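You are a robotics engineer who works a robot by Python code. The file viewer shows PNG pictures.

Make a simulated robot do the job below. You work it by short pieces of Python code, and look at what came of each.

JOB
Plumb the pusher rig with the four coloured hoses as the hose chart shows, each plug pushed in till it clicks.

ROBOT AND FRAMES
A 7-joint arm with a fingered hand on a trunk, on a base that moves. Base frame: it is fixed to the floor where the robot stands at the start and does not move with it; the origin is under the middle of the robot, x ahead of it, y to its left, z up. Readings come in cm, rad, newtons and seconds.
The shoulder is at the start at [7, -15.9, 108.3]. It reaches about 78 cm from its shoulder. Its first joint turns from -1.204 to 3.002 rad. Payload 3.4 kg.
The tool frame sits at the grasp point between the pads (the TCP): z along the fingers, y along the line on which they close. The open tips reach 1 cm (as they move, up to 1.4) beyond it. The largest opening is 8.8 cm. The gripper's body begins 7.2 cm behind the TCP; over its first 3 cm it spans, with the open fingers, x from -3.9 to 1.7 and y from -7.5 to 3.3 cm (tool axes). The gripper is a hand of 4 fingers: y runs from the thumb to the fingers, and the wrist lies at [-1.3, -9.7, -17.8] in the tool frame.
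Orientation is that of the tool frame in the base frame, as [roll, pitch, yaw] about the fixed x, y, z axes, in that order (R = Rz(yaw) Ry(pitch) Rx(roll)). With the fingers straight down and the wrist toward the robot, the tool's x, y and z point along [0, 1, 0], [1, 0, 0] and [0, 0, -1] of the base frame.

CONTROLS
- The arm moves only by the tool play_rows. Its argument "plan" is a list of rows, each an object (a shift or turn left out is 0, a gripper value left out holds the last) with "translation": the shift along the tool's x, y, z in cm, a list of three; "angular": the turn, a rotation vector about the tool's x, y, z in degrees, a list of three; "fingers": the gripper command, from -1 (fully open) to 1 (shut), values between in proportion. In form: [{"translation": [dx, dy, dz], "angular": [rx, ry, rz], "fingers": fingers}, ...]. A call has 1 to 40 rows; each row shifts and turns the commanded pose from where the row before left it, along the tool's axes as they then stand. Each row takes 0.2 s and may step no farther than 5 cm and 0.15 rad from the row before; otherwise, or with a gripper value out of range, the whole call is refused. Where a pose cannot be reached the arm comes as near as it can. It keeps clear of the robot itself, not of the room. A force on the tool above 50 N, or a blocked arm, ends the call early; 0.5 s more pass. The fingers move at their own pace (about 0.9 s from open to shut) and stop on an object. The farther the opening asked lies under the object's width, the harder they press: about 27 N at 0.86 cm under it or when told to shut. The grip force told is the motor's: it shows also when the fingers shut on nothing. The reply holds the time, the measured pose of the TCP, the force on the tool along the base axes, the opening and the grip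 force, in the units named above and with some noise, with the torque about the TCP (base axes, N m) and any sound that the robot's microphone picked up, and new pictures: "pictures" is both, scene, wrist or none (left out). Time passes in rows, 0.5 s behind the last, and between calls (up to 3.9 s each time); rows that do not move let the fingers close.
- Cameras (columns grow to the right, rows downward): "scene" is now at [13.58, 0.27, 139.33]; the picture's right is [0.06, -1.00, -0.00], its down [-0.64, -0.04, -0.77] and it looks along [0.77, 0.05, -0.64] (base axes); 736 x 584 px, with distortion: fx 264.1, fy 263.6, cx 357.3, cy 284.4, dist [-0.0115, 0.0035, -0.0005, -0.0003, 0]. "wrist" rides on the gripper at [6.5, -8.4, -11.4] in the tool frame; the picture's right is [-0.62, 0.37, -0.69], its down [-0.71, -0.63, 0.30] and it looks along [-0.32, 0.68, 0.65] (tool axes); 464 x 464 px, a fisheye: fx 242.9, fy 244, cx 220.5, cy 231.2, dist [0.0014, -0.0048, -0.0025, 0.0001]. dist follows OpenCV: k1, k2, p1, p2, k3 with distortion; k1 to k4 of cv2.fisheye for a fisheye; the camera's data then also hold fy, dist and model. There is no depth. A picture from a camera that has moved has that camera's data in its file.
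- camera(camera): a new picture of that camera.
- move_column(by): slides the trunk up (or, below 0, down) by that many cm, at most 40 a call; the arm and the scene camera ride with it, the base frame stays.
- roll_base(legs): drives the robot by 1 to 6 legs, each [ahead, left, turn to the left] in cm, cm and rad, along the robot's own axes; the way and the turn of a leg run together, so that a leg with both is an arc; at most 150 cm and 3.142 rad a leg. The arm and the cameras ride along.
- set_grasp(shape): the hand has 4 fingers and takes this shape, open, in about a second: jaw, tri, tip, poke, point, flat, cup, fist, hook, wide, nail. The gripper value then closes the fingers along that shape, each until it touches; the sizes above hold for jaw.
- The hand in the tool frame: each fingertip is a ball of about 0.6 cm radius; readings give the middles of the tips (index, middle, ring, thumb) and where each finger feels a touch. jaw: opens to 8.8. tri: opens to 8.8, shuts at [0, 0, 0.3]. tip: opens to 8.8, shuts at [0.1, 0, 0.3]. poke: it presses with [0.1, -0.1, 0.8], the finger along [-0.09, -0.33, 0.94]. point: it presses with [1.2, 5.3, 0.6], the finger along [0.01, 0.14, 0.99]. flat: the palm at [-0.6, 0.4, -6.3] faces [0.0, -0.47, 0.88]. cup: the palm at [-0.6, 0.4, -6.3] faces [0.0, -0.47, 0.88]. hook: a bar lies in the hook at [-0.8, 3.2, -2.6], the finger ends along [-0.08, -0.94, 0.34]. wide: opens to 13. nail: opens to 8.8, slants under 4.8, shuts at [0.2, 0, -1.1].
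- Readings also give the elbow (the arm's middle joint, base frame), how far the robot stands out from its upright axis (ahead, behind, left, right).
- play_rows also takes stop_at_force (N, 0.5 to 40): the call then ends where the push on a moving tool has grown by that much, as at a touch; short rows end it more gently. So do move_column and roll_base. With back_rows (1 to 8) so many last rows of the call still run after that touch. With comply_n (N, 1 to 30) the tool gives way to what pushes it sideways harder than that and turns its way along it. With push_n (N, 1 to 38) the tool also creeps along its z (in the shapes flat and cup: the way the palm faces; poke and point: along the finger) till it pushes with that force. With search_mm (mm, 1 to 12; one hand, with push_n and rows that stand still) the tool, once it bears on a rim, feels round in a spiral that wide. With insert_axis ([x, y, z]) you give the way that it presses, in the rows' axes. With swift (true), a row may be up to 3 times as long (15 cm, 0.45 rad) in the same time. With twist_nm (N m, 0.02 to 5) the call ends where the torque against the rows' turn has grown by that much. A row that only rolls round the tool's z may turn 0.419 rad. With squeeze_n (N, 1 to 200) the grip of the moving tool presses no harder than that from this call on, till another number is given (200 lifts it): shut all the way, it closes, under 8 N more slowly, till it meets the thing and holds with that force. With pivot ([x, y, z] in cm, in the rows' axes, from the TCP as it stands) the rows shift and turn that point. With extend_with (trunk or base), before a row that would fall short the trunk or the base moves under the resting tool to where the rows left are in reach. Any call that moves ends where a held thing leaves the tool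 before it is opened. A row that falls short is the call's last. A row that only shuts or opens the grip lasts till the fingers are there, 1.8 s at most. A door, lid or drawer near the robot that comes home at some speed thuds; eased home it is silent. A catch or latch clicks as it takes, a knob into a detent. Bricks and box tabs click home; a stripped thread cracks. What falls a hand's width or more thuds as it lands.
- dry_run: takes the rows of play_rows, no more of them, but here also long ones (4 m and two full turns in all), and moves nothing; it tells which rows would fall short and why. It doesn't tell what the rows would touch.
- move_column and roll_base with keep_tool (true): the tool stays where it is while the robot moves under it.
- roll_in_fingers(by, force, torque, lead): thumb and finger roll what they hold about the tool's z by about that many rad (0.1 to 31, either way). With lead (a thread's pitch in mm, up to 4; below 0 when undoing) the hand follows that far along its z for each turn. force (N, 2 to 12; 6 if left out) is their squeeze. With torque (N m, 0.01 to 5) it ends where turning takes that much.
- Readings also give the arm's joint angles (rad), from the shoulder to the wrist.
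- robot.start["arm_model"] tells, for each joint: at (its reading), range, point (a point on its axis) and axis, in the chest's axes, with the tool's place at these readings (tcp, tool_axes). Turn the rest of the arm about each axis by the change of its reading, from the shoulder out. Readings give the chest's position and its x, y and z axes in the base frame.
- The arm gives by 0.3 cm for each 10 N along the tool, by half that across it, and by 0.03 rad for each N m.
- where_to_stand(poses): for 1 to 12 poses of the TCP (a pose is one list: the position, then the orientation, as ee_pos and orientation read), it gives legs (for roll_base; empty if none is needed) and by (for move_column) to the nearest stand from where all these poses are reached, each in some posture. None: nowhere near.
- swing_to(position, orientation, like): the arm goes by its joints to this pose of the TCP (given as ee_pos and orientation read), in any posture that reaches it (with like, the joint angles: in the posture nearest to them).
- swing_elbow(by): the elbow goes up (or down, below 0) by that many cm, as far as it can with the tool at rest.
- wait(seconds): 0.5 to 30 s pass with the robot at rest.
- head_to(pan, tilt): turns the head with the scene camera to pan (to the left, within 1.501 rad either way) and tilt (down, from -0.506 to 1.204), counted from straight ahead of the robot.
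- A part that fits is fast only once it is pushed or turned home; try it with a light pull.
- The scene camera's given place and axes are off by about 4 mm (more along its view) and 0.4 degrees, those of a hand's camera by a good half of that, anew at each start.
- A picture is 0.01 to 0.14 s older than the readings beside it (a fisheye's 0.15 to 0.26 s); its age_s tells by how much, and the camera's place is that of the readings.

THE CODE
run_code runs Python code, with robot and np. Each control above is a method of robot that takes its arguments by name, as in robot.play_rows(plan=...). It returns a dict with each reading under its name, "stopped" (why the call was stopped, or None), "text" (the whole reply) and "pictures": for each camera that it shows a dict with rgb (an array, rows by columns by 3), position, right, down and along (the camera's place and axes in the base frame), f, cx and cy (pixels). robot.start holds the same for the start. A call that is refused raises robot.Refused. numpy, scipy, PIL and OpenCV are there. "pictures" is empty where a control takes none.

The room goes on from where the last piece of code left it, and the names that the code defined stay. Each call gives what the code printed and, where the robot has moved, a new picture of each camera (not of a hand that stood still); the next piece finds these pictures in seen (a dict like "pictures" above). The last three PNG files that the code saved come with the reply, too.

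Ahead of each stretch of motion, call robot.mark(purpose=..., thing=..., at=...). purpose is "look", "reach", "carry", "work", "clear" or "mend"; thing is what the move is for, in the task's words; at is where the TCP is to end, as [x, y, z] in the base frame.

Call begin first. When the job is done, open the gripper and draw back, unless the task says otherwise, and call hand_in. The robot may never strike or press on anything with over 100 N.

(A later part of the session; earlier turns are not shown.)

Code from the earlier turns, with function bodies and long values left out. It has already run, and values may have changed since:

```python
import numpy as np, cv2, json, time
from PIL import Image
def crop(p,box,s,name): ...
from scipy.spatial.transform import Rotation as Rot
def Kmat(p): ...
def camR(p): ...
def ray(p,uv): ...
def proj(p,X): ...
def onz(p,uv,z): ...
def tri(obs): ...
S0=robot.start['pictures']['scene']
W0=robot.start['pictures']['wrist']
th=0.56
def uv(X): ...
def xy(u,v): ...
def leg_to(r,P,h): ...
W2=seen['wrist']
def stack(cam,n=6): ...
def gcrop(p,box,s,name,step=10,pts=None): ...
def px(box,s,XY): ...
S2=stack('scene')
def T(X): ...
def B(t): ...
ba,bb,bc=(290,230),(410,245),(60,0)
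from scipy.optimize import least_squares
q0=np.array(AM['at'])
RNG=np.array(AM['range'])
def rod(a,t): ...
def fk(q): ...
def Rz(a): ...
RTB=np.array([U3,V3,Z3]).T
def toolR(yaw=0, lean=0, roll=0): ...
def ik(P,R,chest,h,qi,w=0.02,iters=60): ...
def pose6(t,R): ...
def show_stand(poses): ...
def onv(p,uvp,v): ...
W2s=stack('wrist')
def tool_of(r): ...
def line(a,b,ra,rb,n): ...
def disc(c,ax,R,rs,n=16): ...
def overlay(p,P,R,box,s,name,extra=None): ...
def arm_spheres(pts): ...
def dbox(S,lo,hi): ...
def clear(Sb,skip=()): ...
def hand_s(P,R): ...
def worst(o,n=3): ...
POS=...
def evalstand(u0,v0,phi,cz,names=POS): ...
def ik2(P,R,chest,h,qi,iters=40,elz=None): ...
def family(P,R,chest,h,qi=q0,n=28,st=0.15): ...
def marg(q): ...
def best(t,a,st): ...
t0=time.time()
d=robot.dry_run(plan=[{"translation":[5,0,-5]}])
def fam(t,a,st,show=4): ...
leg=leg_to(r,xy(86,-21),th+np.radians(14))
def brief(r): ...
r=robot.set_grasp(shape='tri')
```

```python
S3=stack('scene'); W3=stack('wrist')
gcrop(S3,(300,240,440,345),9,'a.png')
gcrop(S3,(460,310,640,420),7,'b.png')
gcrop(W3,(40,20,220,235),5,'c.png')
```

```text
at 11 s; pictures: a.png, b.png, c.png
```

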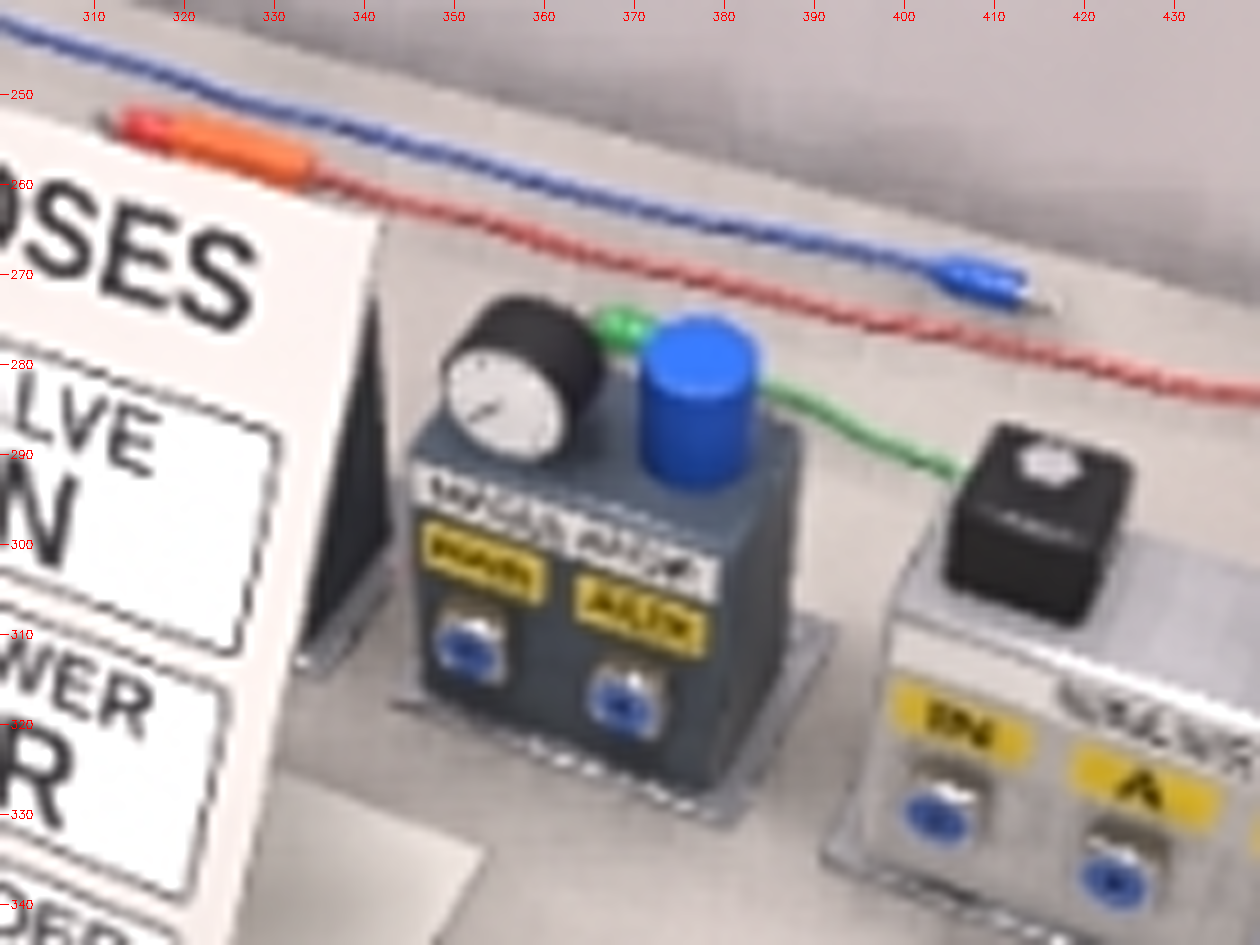

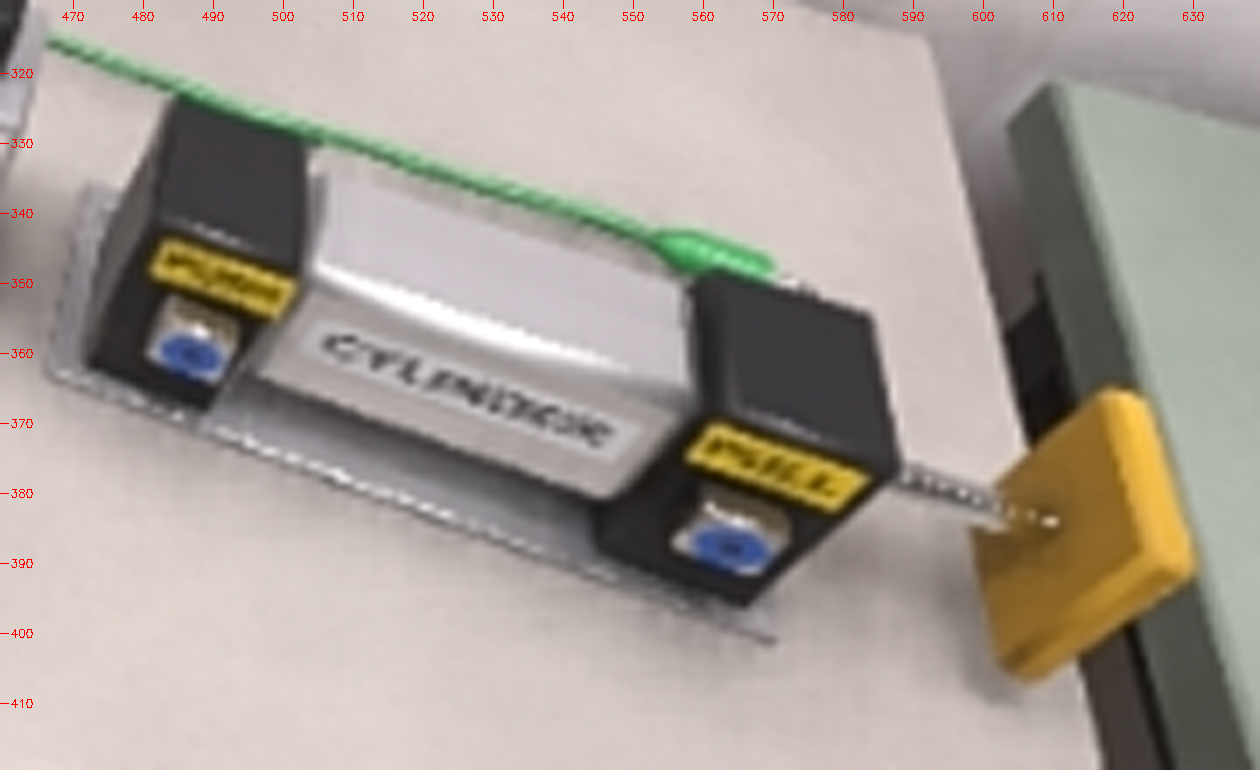

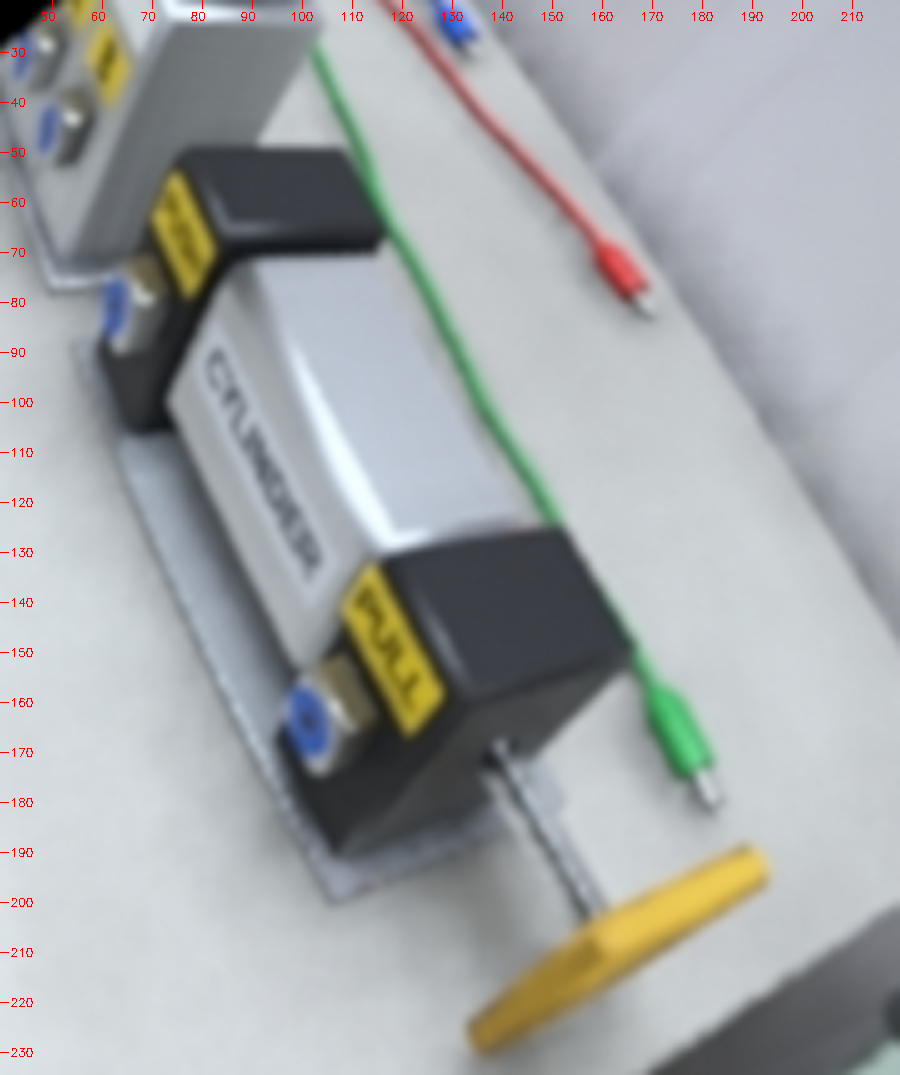

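```python
b3a,b3b,b3c=(300,240),(460,310),(40,20)
OBS={}
def add(n,p,q): OBS.setdefault(n,[]).append((p,np.array(q,float)))
for n,a in [('MAIN',(221,532)),('AUX',(369,551)),('IN',(661,591)),('A',(817,611)),('B',(976,634))]: add(n,S2,px(ba,9,a))
add('PUSH',S2,px(bb,9,(209,540))); add('PULL',S2,px(bb,9,(729,607)))
for n,a in [('PUSH',(279,211)),('PULL',(578,524)),('B',(130,68))]: add(n,W2,px(bc,7,a))
for n,a in [('MAIN',(467,652)),('AUX',(621,706)),('IN',(937,820)),('A',(1114,884))]: add(n,S3,px(b3a,9,a))
add('PUSH',S3,px(b3b,7,(190,356))); add('PULL',S3,px(b3b,7,(729,548)))
for n,a in [('PUSH',(116,305)),('PULL',(309,721)),('B',(48,130))]: add(n,W3,px(b3c,5,a))
add('corner',S2,px(bb,9,(856,146))); add('corner',W2,px(bc,7,(1165,708))); add('corner',S3,px(b3b,7,(930,36)))
add('red',S2,px(ba,9,(1120,237))); add('red',W2,px(bc,7,(664,198))); add('red',W3,px(b3c,5,(622,272)))
add('blue',S2,px(ba,9,(610,178))); add('blue',S3,px(b3a,9,(984,283)))
add('green',W2,px(bc,7,(843,586))); add('green',W3,px(b3c,5,(680,732)))
add('yl',S0,(420.5,325.5)); add('yl',W0,(95,61)); add('yl',S2,(142,354.3))
CAL={'radial':np.zeros(6),'fisheye':np.zeros(6)}
def fix(p,cal=None):
    c=(cal or CAL)[p['model']]; R=camR(p); q=dict(p)
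    q['position']=p['position']+R@c[:3]; R2=R@Rot.from_rotvec(np.radians(c[3:])).as_matrix()
    q['right'],q['down'],q['along']=R2.T; return q
KNOWN=[]  # (picture, pixel, base point, sigma px)
def bundle(show=True):
    names=[n for n in OBS if len(OBS[n])>1]; X0=[tri(OBS[n])[0] for n in names]
    def res(x):
        cal={'radial':x[:6],'fisheye':x[6:12]}; o=[x[:6]/[.4,.4,.6,.4,.4,.4]*0.5,x[6:12]/[.25,.25,.35,.25,.25,.25]*0.5]; cache={}
        for i,n in enumerate(names):
            for p,q in OBS[n]:
                if id(p) not in cache: cache[id(p)]=fix(p,cal)
                o.append(proj(cache[id(p)],x[12+3*i:15+3*i])-q)
        for p,q,X,sg in KNOWN: o.append((proj(fix(p,cal),X)-q)*0.5/sg)
        return np.concatenate(o)
    s=least_squares(res,np.r_[CAL['radial'],CAL['fisheye'],np.ravel(X0)],loss='soft_l1',f_scale=0.7)
    CAL['radial'],CAL['fisheye']=s.x[:6],s.x[6:12]; PTS={n:s.x[12+3*i:15+3*i] for i,n in enumerate(names)}
    if show:
        print(CAL,'rms',np.sqrt(np.mean(res(s.x)[12:]**2)))
        for n in names: print(n,T(PTS[n]).round(2),[np.round(proj(fix(p),PTS[n])-q,1).tolist() for p,q in OBS[n]])
    return PTS
PTS=bundle()
print(T(onz(fix(W3),px(b3c,5,[(650,680),(680,732),(698,765),(712,802)]),T(PTS['green'])[2])))
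print(T(onz(fix(S3),px(b3a,9,[(590,322),(655,332)]),83)),onv(fix(S3),px(b3a,9,[(175,130),(315,170),(305,640)]),39))
```

```text
{'radial': array([ 0.291,  0.105,  0.083, -0.177, -0.149,  0.582]), 'fisheye': array([ 0.036, -0.101,  0.073,  0.052,  0.16 ,  0.14 ])} rms 0.1950971437345074
MAIN [59.74 33.63 87.74] [[-0.0, -0.0], [0.0, 0.0]]
AUX [64.62 33.66 87.65] [[-0.1, -0.0], [0.0, 0.0]]
IN [74.03 33.66 87.4 ] [[-0.1, -0.0], [0.1, 0.0]]
A [78.97 33.41 87.58] [[-0.1, -0.0], [0.1, 0.0]]
B [83.93 34.16 86.56] [[0.0, 0.3], [-0.1, -0.2], [0.2, 0.1]]
PUSH [93.47 33.94 86.64] [[0.1, 0.2], [-0.1, -0.2], [0.0, -0.2], [0.1, 0.1]]
PULL [108.53  33.67  86.63] [[0.1, 0.3], [-0.0, 0.1], [0.0, -0.1], [0.1, -0.2]]
corner [120.86  66.35  81.57] [[-0.1, -0.2], [0.3, -0.0], [-0.1, 0.4]]
red [88.27 62.82 82.27] [[-0.0, 0.0], [-0.1, -0.3], [0.0, 0.2]]
blue [67.19 62.15 83.29] [[0.1, 0.0], [-0.1, -0.0]]
green [111.42  49.    82.88] [[0.6, 0.4], [-0.3, -0.3]]
yl [22.17  7.81 82.83] [[0.1, -0.7], [-0.3, 0.2], [-0.0, -0.0]]
[[109.32   49.094  82.88 ]
 [111.495  49.022  82.88 ]
 [112.838  48.931  82.88 ]
 [114.234  48.56   82.88 ]]
[[54.557 54.271 83.   ]
 [56.973 54.728 83.   ]] [[48.003 39.    99.434]
 [52.633 39.    99.378]
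 [50.651 39.    78.945]]
at 11 s; pictures: none, as the robot has not moved
```

```python
from scipy.interpolate import PchipInterpolator
from scipy.spatial.transform import RotationSpline, Slerp
def path(P0,R0,wps,step=3.5,astep=0.11,ease=True):
    Ps=np.array([P0]+[w[0] for w in wps]); Rs=Rot.from_matrix(np.array([R0]+[w[1] for w in wps]))
    seg=[max(np.linalg.norm(Ps[i+1]-Ps[i])/step,(Rs[i].inv()*Rs[i+1]).magnitude()/astep,1e-3) for i in range(len(wps))]
    s=np.r_[0,np.cumsum(seg)]; fP=PchipInterpolator(s,Ps) if len(wps)>1 else (lambda t:Ps[0]+np.outer(t/s[-1],Ps[1]-Ps[0])); fR=Slerp(s,Rs)
    tt=np.linspace(0,s[-1],400); pp=fP(tt); rr=fR(tt)
    ds=np.maximum(np.linalg.norm(np.diff(pp,axis=0),axis=1)/step,(rr[:-1].inv()*rr[1:]).magnitude()/astep); L=np.r_[0,np.cumsum(ds+1e-9)]
    n=max(1,int(np.ceil(L[-1]+(1.3 if ease and L[-1]>1 else 0))))
    w=np.ones(n)
    if ease and n>=3: w[0]=0.5; w[-1]=0.4
    if ease and n>=6: w[1]=0.85; w[-2]=0.75
    t=np.clip(np.interp(np.cumsum(w)/w.sum()*L[-1],L,tt),0,s[-1])
    return list(zip(fP(t),fR(t).as_matrix()))
def rows_of(P0,R0,poses,fingers=None):
    rows=[]; P,R=P0,R0
    for i,(p,Rn) in enumerate(poses):
        row={'translation':(R.T@(p-P)).round(4).tolist(),'angular':np.degrees(Rot.from_matrix(R.T@Rn).as_rotvec()).round(4).tolist()}
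        if fingers is not None: row['fingers']=float(fingers)
        rows.append(row); P,R=p,Rn
    return rows
def plan(wps,fingers=None,skip=(),check=True,**k):
    P0,R0=tool_of(r); poses=path(P0,R0,[(B(t),toolR(*a) if len(np.shape(a))==1 else a) for t,a in wps],**k)
    rows=rows_of(P0,R0,poses,fingers)
    if check:
        cl=[(worst(clear(hand_s(p,R),skip),1)[0],i) for i,(p,R) in enumerate(poses)]
        print(len(rows),'rows; min hand clearance',min(cl,key=lambda c:c[0][1]))
        print(robot.dry_run(plan=rows[:40])['text'].split('fingertips')[0])
    return rows
def armclear(r):
    pts=fk(np.array(r['joint angles']))[2]@np.array(r['chest axes'])+r['chest position']
    return worst(clear(arm_spheres(pts)),2)
def play(rows,**k):
    global r
    r=robot.play_rows(plan=rows,**k); brief(r); return r
rows=plan([([116,42,97],(6,10,-5)),([111.2,49,89.5],(-2,15,-8))],fingers=0.0)
robot.mark(purpose="reach",thing="green hose's plug",at=B([111.2,49,83.1]).round(1).tolist())
play(rows); print(armclear(r))
W4=stack('wrist'); S4=stack('scene')
gcrop(W4,(120,180,300,400),5,'a.png',pts=proj(fix(W4),B([[109.3,49.1,82.9],[112.8,48.9,82.9],[114.3,48.8,82.9]])))
gcrop(S4,(480,250,660,430),6,'b.png')
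```

```text
10 rows; min hand clearance (('cyl', 3.5, 43), 7)
every row is in reach

t 14.8 stop None | TCP [110.96  49.06  89.48] F(u,v,z) [ 0.  -0.7  0.2] M [-0.03 -0.04 -0.01] open 4.35 grip 0.1
  q [1.941, 0.812, 0.829, 1.018, -1.555, -0.946, 0.424] elbow [113.  14. 114.] base [ 86.  -20.8] 14.0 chest z 108.21
   fingertips: [[0.67, 2.77, 0.26], [-0.72, 2.79, 0.38], [-2.14, -0.6, -4.58], [-0.02, -2.92, 0.12]]
   joints allow a turn about the tool's z of: [1.222, -0.698]
[('cyl', 13.8, 15), ('chart2', 15.0, 12)]
at 15 s; pictures: scene, wrist, a.png, b.png
```

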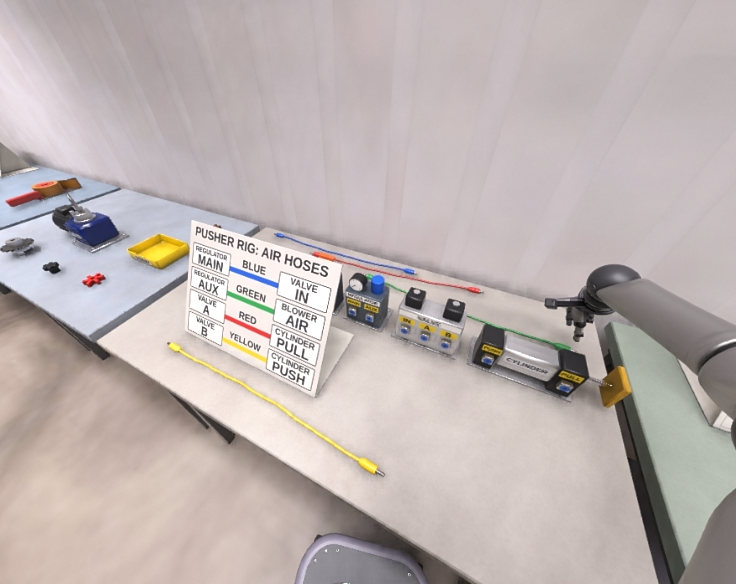

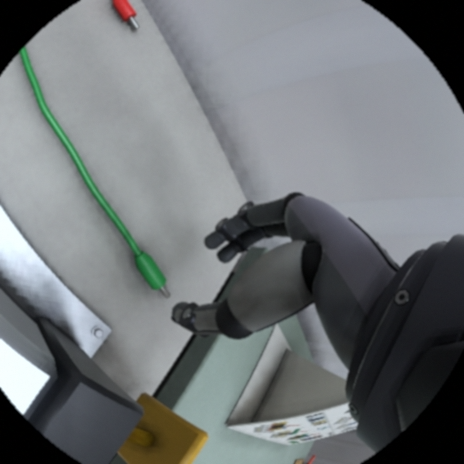

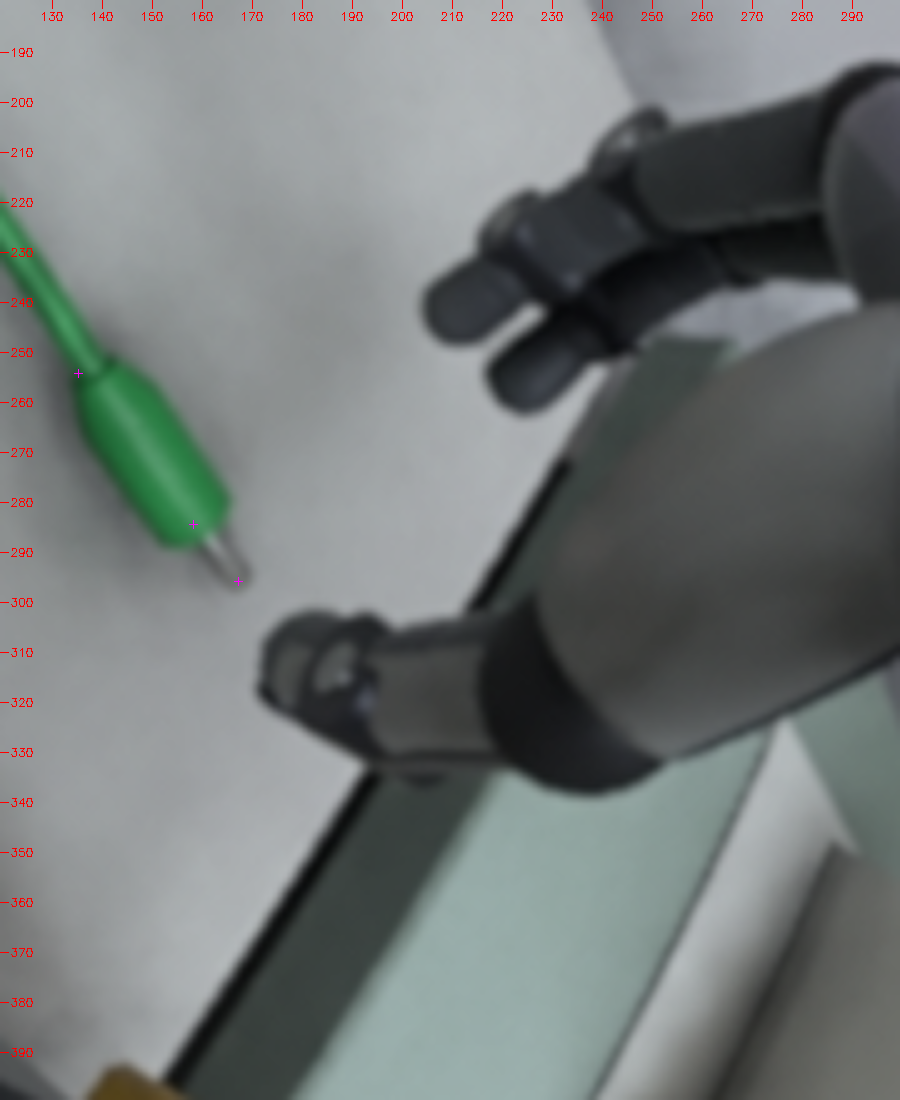

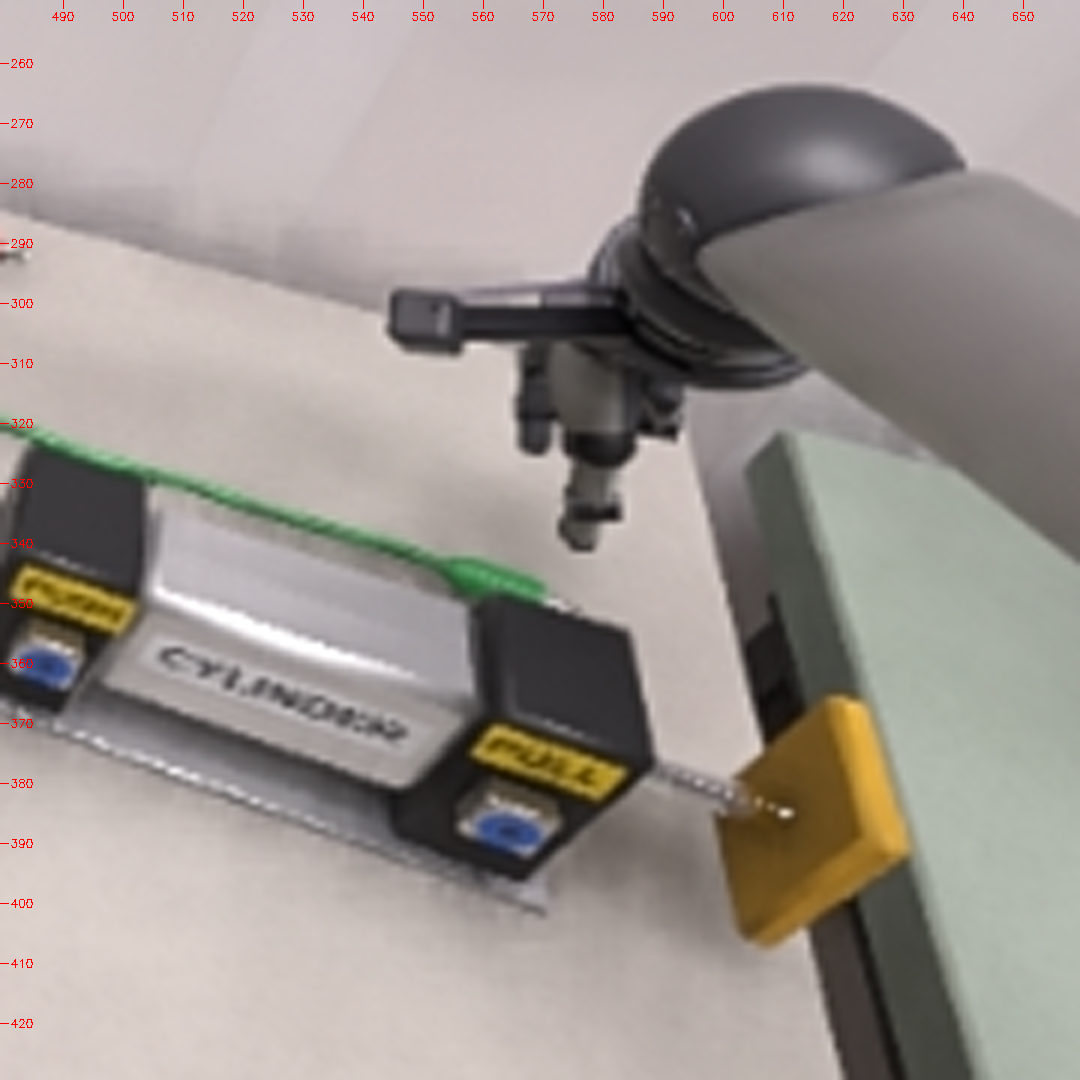

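```python
def sphere_outline(p,c,rad,n=30):
    d=c-p['position']; d/=np.linalg.norm(d); e1=np.cross(d,[0.1,0.2,1.]); e1/=np.linalg.norm(e1); e2=np.cross(d,e1); a=np.linspace(0,2*np.pi,n)[:,None]
    return proj(p,c+rad*(np.cos(a)*e1+np.sin(a)*e2))
def draw(p,box,s,name,polys=(),pts=(),gain=1.0,step=10):
    x0,y0,x1,y1=[int(v) for v in box]; x0=max(x0,0); y0=max(y0,0)
    im=cv2.resize(np.ascontiguousarray(p['rgb'][y0:y1,x0:x1]),None,fx=s,fy=s,interpolation=cv2.INTER_CUBIC)
    if gain!=1: im=(255*(im/255.)**(1/gain)).astype(np.uint8)
    for q in polys: cv2.polylines(im,[(((np.array(q)-[x0,y0]+0.5)*s-0.5)*16).astype(np.int32)],True,(255,0,255),1,cv2.LINE_AA,4)
    for q in pts: cv2.circle(im,tuple((((np.array(q)-[x0,y0]+0.5)*s-0.5)).round().astype(int).tolist()),1,(0,255,255),-1)
    for x in range((x0//step+1)*step,x1,step):
        X=int((x-x0+0.5)*s); cv2.line(im,(X,0),(X,8),(255,0,0),1); cv2.putText(im,str(x),(X-12,20),0,0.38,(255,0,0),1)
    for y in range((y0//step+1)*step,y1,step):
        Y=int((y-y0+0.5)*s); cv2.line(im,(0,Y),(8,Y),(255,0,0),1); cv2.putText(im,str(y),(10,Y+4),0,0.38,(255,0,0),1)
    if name: Image.fromarray(im).save(name)
    return im
def score(rgb,col):
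    a=rgb.astype(float); R_,G_,B_=a[...,0],a[...,1],a[...,2]
    return {'green':G_-np.maximum(R_,B_),'red':R_-np.maximum(G_,B_),'blue':B_-np.maximum(R_,G_),'yellow':np.minimum(R_,G_)-B_}[col]/(a.max(-1)+10)
def contour(p,col,c,rad,frac=0.42):
    x0,y0=int(max(c[0]-rad,0)),int(max(c[1]-rad,0)); sc=score(p['rgb'][y0:int(c[1]+rad),x0:int(c[0]+rad)],col)
    big=cv2.resize(sc,None,fx=4,fy=4,interpolation=cv2.INTER_CUBIC); hi=np.percentile(big[big>0.6*big.max()],50); lo=np.median(big)
    cs,_=cv2.findContours((big>lo+(hi-lo)*frac).astype(np.uint8),cv2.RETR_EXTERNAL,cv2.CHAIN_APPROX_NONE)
    q=np.vstack([k[:,0] for k in cs if len(k)>20]).astype(float)[::3]
    return (q+0.5)/4-0.5+[x0,y0]
DIM=dict(rb=0.9,Lc=2.6,Lt=3.4,rt=0.45,rs=0.35,Ls=1.6)
def rings(F,d,prof,n=20):
    e1=np.cross(d,[0.01,0.02,1.]); e1/=np.linalg.norm(e1); e2=np.cross(d,e1); a=np.linspace(0,2*np.pi,n,endpoint=False)[:,None]
    return np.vstack([F+d*s+rr*(np.cos(a)*e1+np.sin(a)*e2) for s,rr in prof])
def hull(p,X): return cv2.convexHull(proj(p,X).astype(np.float32))[:,0]
def body(p,F,d,D=None):
    D=D or DIM; return hull(p,rings(F,d,[(0,D['rb']-0.12),(-0.15,D['rb']),(-D['Lc'],D['rb']),(-D['Lt'],D['rt'])]))
def stem(p,F,d): return hull(p,rings(F,d,[(0,DIM['rs']),(DIM['Ls'],DIM['rs'])]))
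def sdist(H,Q):
    H=H.astype(float); A=H; E=np.roll(H,-1,0)-H; L2=(E**2).sum(1)+1e-12
    D=Q[:,None]-A[None]; t=np.clip((D*E).sum(2)/L2,0,1); dist=np.linalg.norm(D-t[...,None]*E,axis=2).min(1)
    cr=E[None,:,0]*D[...,1]-E[None,:,1]*D[...,0]; inside=(cr>=0).all(1)|(cr<=0).all(1)
    return np.where(inside,-dist,dist)
def hull64(p,X):
    q=proj(p,X); return q[cv2.convexHull(q.astype(np.float32),returnPoints=False)[:,0]]
hull=hull64
def dirv(yaw,pitch=0):
    y,pt=np.radians(yaw),np.radians(pitch); return RTB@np.array([np.cos(y)*np.cos(pt),np.sin(y)*np.cos(pt),np.sin(pt)])
views=[fix(W4),fix(W3),fix(W2s)]
F0=B([112.8,49,82.9]); Q=[]
for p in views:
    H=body(p,F0,dirv(-3)); q=contour(p,'green',H.mean(0),np.ptp(H,axis=0).max()*0.8+3); Q.append(q[np.abs(sdist(H,q))<4])
def res(x):
    D=dict(DIM,rb=x[4],Lc=x[5],Lt=x[6],rt=x[7])
    return np.concatenate([sdist(body(p,B(x[:3]),dirv(x[3]),D),q) for p,q in zip(views,Q)])
s=least_squares(res,[112.8,49,82.9,-3,.9,2.6,3.4,.45],loss='cauchy',f_scale=0.4); print(s.x)
DIM.update(rb=s.x[4],Lc=s.x[5],Lt=s.x[6],rt=s.x[7]); F,d=B(s.x[:3]),dirv(s.x[3])
P,R=tool_of(r); tips=np.array(r['fingertips'])@R.T+P
draw(views[0],(125,215,245,335),9,'a.png',[body(views[0],F,d),stem(views[0],F,d)]+[sphere_outline(views[0],t,0.6) for t in tips],Q[0],1.3)
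draw(views[1],(155,145,195,190),16,'b.png',[body(views[1],F,d),stem(views[1],F,d)],Q[1])
draw(fix(S4),(545,300,605,360),14,'c.png',[body(fix(S4),F,d),stem(fix(S4),F,d)]+[sphere_outline(fix(S4),t,0.6) for t in tips])
```

```text
[113.145  49.161  82.462  -5.344   0.794   2.553   4.922   0.   ]
at 15 s; pictures: a.png, b.png, c.png
```

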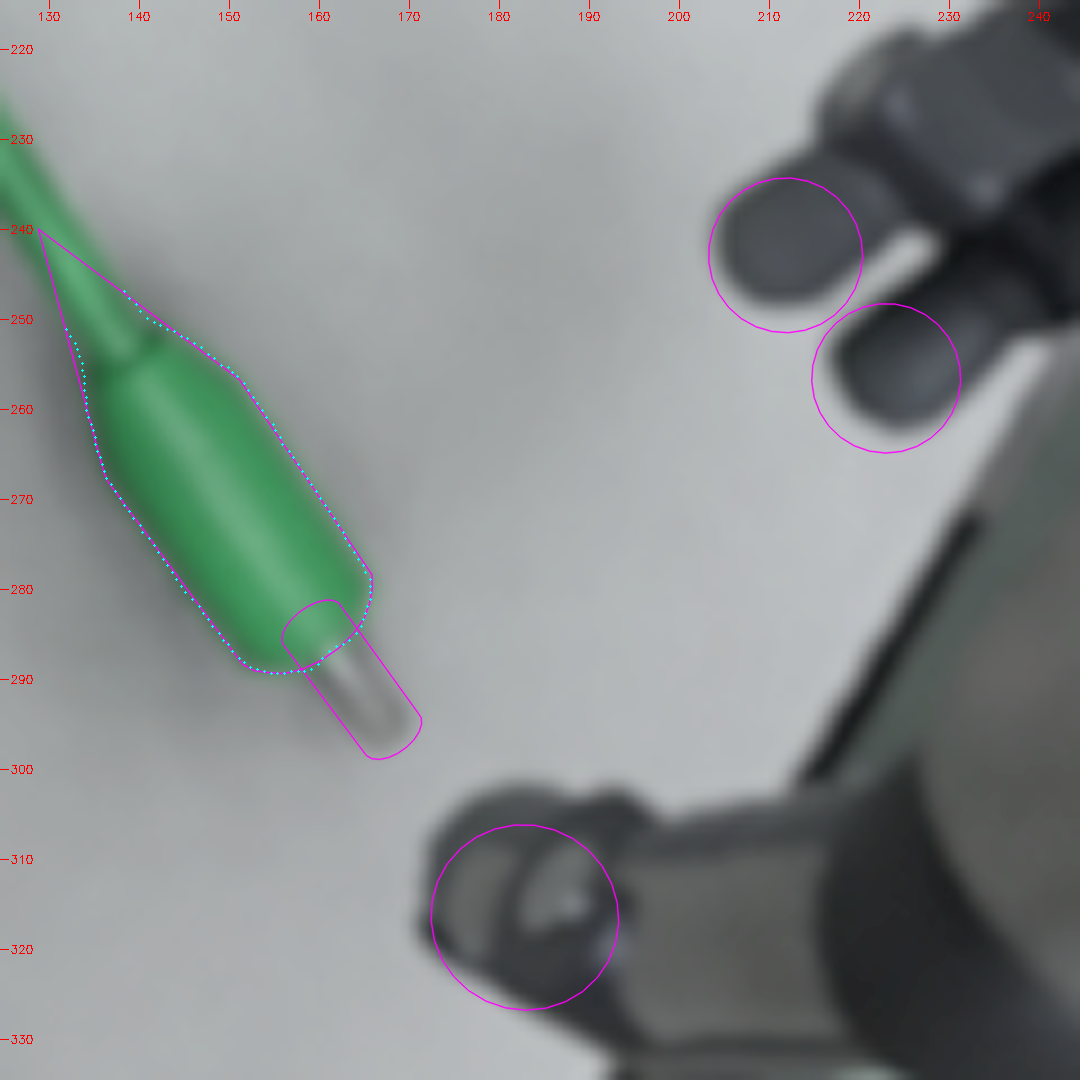

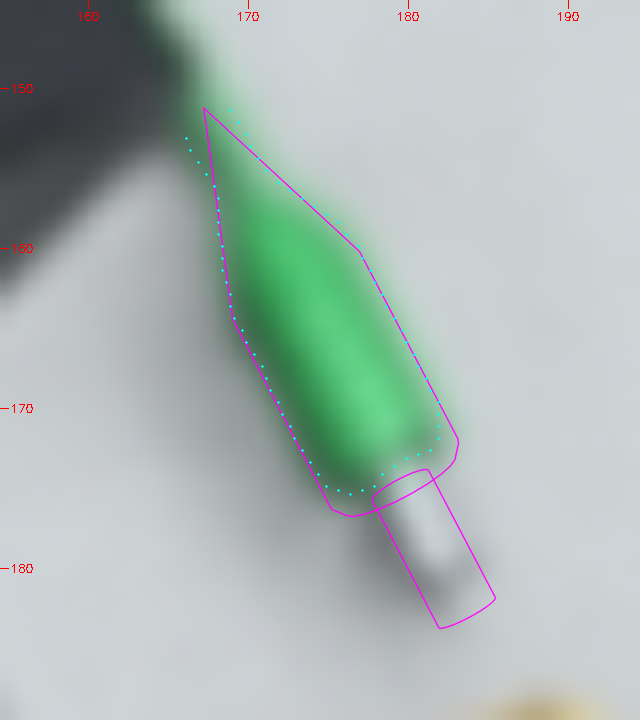

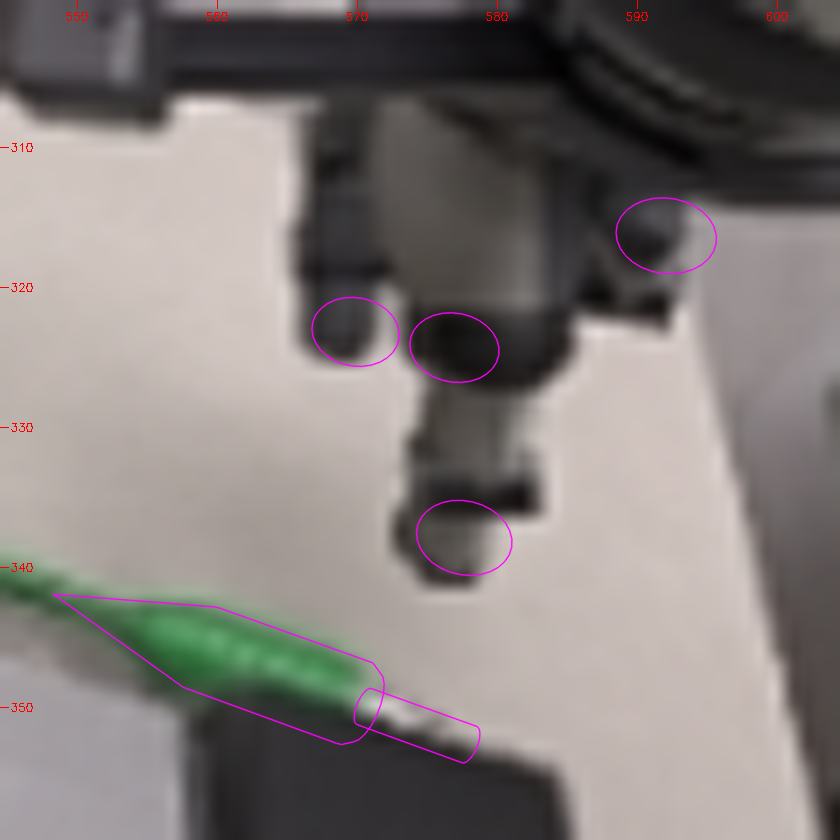

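```python
DIM.update(rb=0.76,Lc=2.6,Lt=3.45,rt=0.5,rs=0.3,Ls=1.5)
g=[111.35,49.1]
rows=plan([([*g,84.0],(-5,14,1))],fingers=0.2,skip=('table',),step=2.0)
play(rows)
rows=plan([([*g,82.4],(-5,14,1))],fingers=0.2,skip=('table',),step=0.2,ease=False)
play(rows,stop_at_force=2.0)
P,R=tool_of(r); tips=np.array(r['fingertips'])@R.T+P; print(T(tips))
W5=stack('wrist',4); p=fix(W5)
draw(p,(150,215,270,335),9,'a.png',[body(p,F,d),stem(p,F,d)]+[sphere_outline(p,t,0.6) for t in tips],gain=1.3);
```

```text
5 rows; min hand clearance (('cyl', 1.3, 18), 4)
every row is in reach

t 16.3 stop None | TCP [111.45  49.02  84.13] F(u,v,z) [ 0.2 -0.4 -0.3] M [-0.03  0.02  0.02] open 3.37 grip 0.1
  q [1.887, 0.885, 0.761, 1.192, -1.873, -0.742, 0.834] elbow [115.  13. 112.] base [ 86.  -20.8] 14.0 chest z 108.47
   fingertips: [[0.71, 2.29, 0.29], [-0.66, 2.42, 0.33], [-2.14, -0.6, -4.58], [-0.01, -2.35, 0.23]]
   joints allow a turn about the tool's z of: [1.222, -1.047]
9 rows; min hand clearance (('cyl', -0.3, 18), 8)
every row is in reach

t 18.4 stop stopped in row 8: the force on the tool changed by as much as was asked; the commanded pose now lies on the row's line, as far along as the tool got | TCP [111.38  49.09  83.2 ] F(u,v,z) [ 0.6 -0.   2.3] M [ 0.07  0.   -0.02] open 3.33 grip 0.0
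  q [1.868, 0.873, 0.754, 1.178, -1.878, -0.721, 0.85] elbow [115.  13. 112.] base [ 86.  -20.8] 14.0 chest z 108.47
   fingertips: [[0.76, 2.35, 0.43], [-0.66, 2.42, 0.33], [-2.14, -0.6, -4.58], [-0.01, -2.35, 0.23]]
   touch: [[1.13, 2.52, 0.99], -, -, -]
   joints allow a turn about the tool's z of: [1.222, -1.047]
   stopped in row 8: the force on the tool changed by as much as was asked; the commanded pose now lies on the row's line, as far along as the tool got
[[110.956  51.495  82.647]
 [112.31   51.435  83.086]
 [112.289  48.302  88.146]
 [111.23   46.745  82.932]]
at 18 s; pictures: scene, wrist, a.png
```

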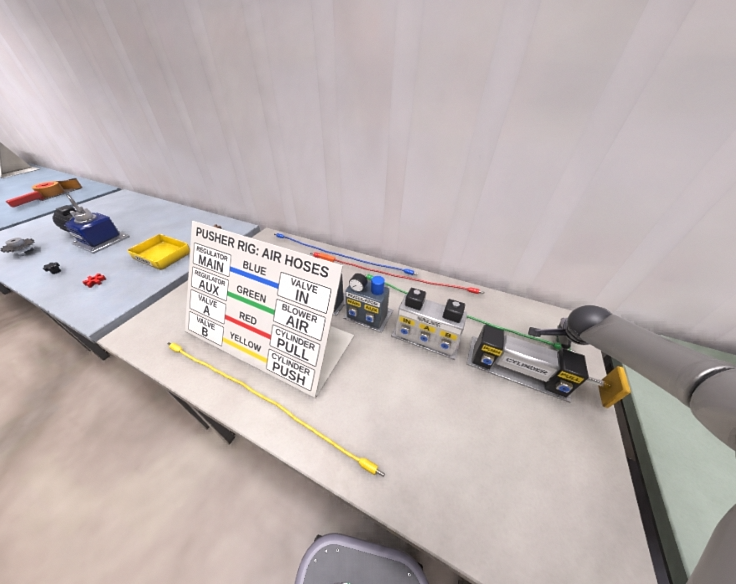

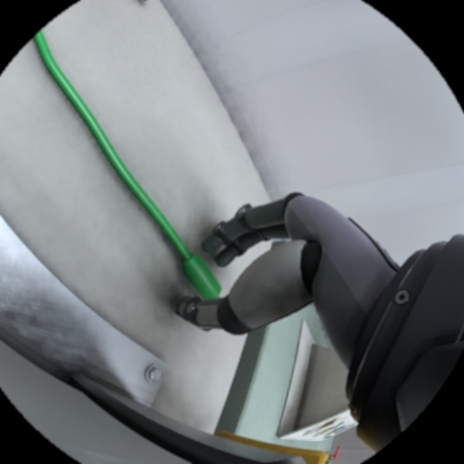

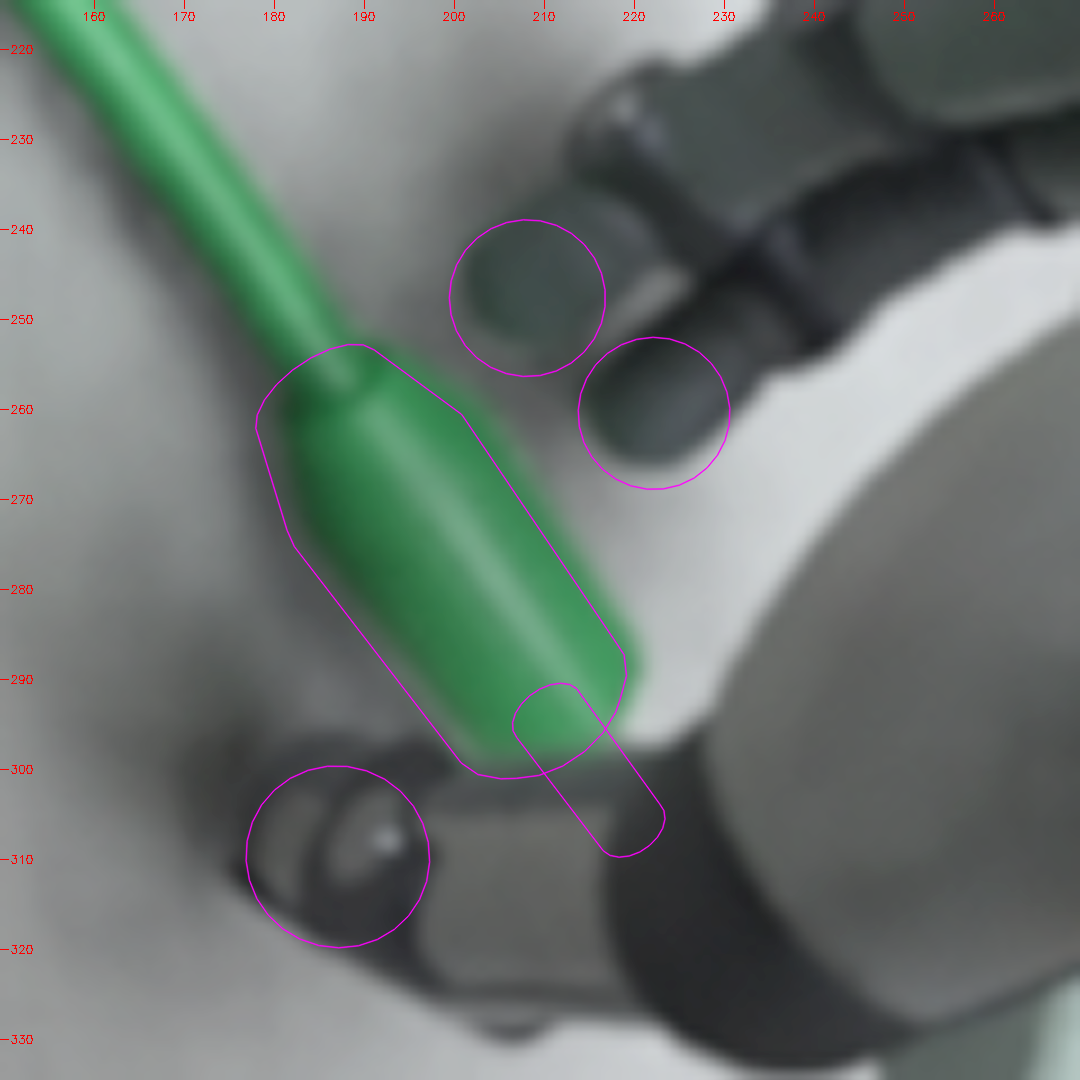

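```python
ZT=82.05
views=[fix(W4),fix(W5)]; Q=[]
for p in views:
    H=body(p,B([112.9,48.9,82.8]),dirv(-5)); q=contour(p,'green',H.mean(0),np.ptp(H,axis=0).max()*0.8+3,0.55); Q.append(q[np.abs(sdist(H,q))<2.5])
def res(x):
    D=dict(DIM,rb=x[4],Lc=x[5],Lt=x[6])
    return np.concatenate([sdist(body(p,B(x[:3]),dirv(x[3]),D),q) for p,q in zip(views,Q)])
s=least_squares(res,[112.9,48.9,82.8,-5,.75,2.6,3.4],loss='cauchy',f_scale=0.4); print(s.x)
robot.mark(purpose="reach",thing="green hose's plug",at=r['ee_pos'])
play([{'fingers':1.0},{'fingers':1.0}])
P,R=tool_of(r); tips=np.array(r['fingertips'])@R.T+P; print(T(tips))
W6=stack('wrist',4); p=fix(W6); F,d=B(s.x[:3]),dirv(s.x[3])
draw(p,(150,215,270,335),9,'a.png',[body(p,F,d),stem(p,F,d)]+[sphere_outline(p,t,0.6) for t in tips],gain=1.3);
```

```text
[112.825  49.003  82.859  -5.933   0.744   2.497   3.304]
t 20.4 stop None | TCP [111.39  49.09  83.19] F(u,v,z) [0.5 0.  2.8] M [ 0.    0.   -0.02] open 0.88 grip 23.3
  q [1.868, 0.873, 0.754, 1.178, -1.874, -0.723, 0.848] elbow [115.  13. 112.] base [ 86.  -20.8] 14.0 chest z 108.48
   mean force: [0.53, 0.11, 2.39]
   fingertips: [[0.65, 1.15, 0.45], [-0.82, 0.97, 0.29], [-2.12, -0.51, -5.23], [-0.05, -1.08, 0.21]]
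   touch: [[0.58, 0.84, 0.38], [-0.68, 0.71, 0.49], -, [0.01, -0.78, 0.2]]
   joints allow a turn about the tool's z of: [1.222, -1.047]
[[110.971  50.292  82.619]
 [112.338  49.981  83.124]
 [112.132  48.405  88.766]
 [111.394  48.009  82.978]]
at 21 s; pictures: scene, wrist, a.png
```

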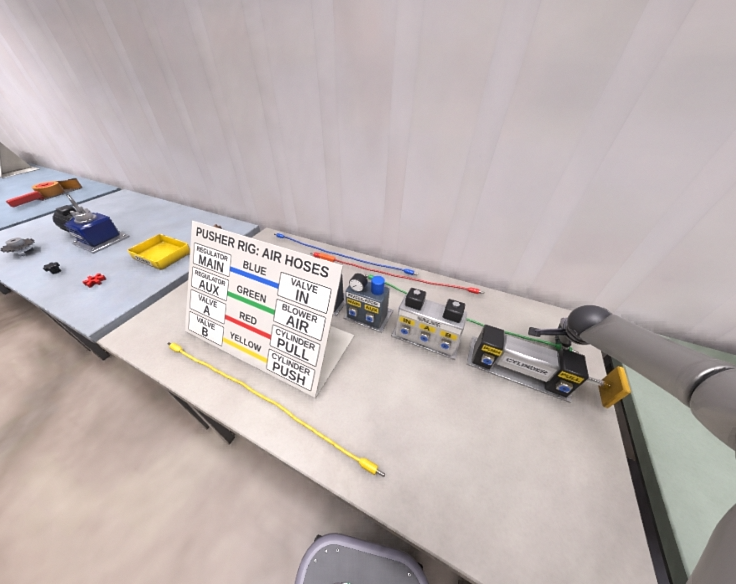

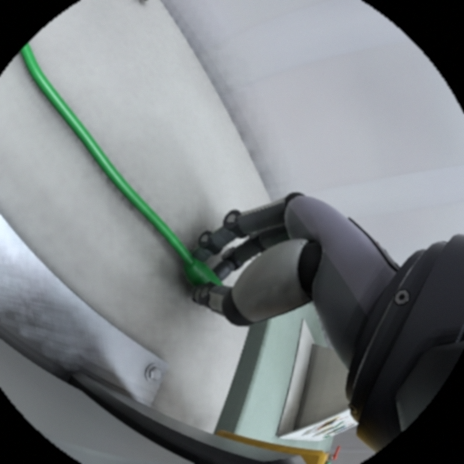

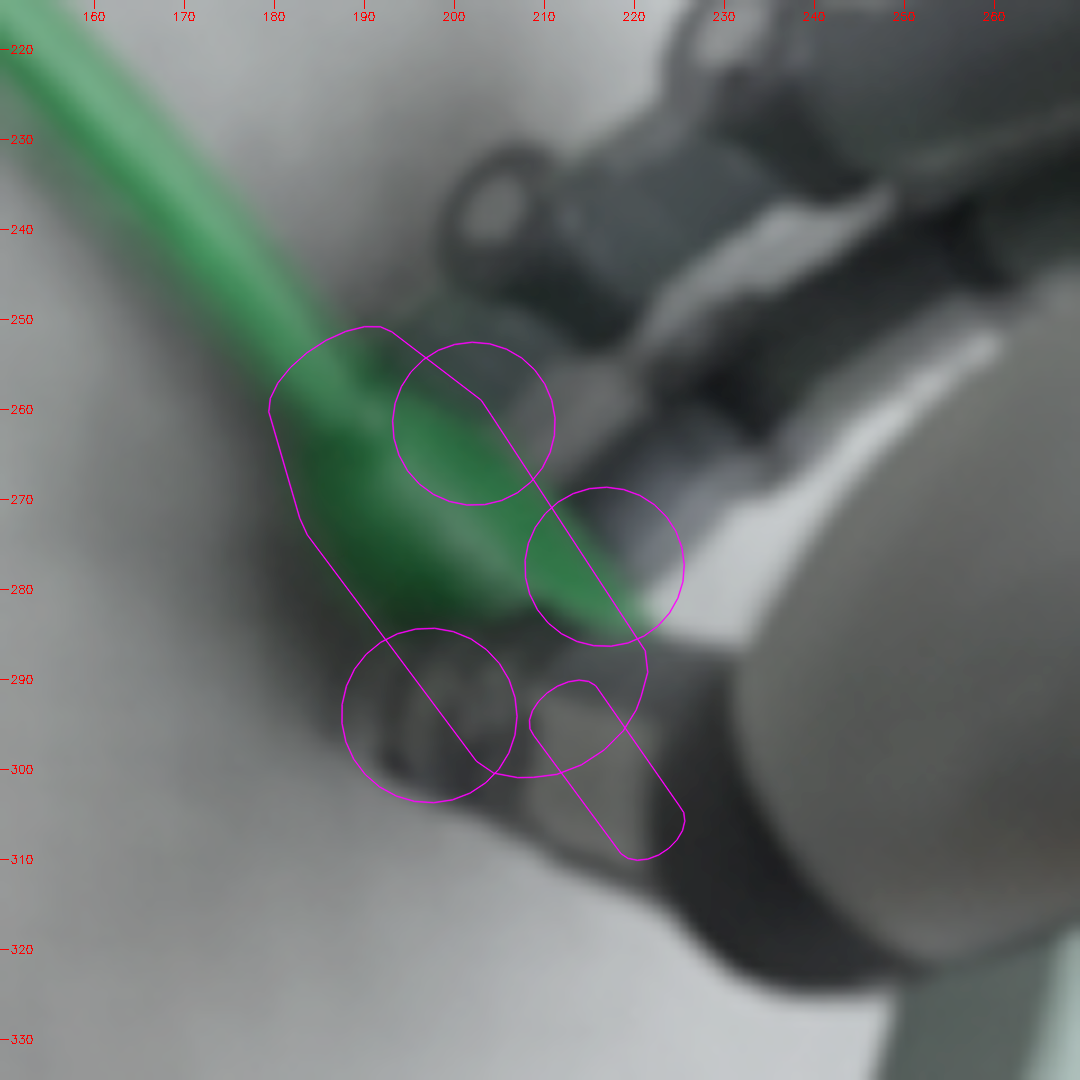

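```python
robot.mark(purpose="carry",thing="green hose",at=B([48.5,32.5,86.8]).round(1).tolist())
rows=plan([([110.8,49.3,90],(-3,14,0)),([103,47,105],(10,14,5)),([90,43,122],(30,14,15))],skip=('table',))
play(rows); print(armclear(r))
S7=stack('scene',4); W7=stack('wrist',4); P7,R7=tool_of(r)
c=proj(fix(S7),P7); draw(fix(S7),(c[0]-50,c[1]-50,c[0]+50,c[1]+50),10,'a.png')
draw(fix(W7),(150,215,270,335),9,'b.png',gain=1.3);
```

```text
15 rows; min hand clearance (('cyl', 2.3, 18), 0)
every row is in reach

t 25.4 stop None | TCP [ 90.05  43.24 122.1 ] F(u,v,z) [-0.   0.1 -0.4] M [-0.01 -0.04 -0.02] open 0.6 grip 18.6
  q [2.45, 0.703, 1.134, 1.295, -1.454, -1.089, 0.257] elbow [112.   8. 125.] base [ 86.  -20.8] 14.0 chest z 108.46
   fingertips: [[0.93, 0.84, 0.37], [-0.99, 1.05, 0.31], [-2.19, -0.29, -5.5], [-0.45, -1.1, 0.22]]
   touch: [[0.75, 0.69, 0.28], [-1.04, 0.66, 0.4], -, [-0.45, -0.68, 0.28]]
   joints allow a turn about the tool's z of: [1.92, -0.873]
[('table', 22.0, 0), ('table2', 29.8, 0)]
at 26 s; pictures: scene, wrist, a.png, b.png
```

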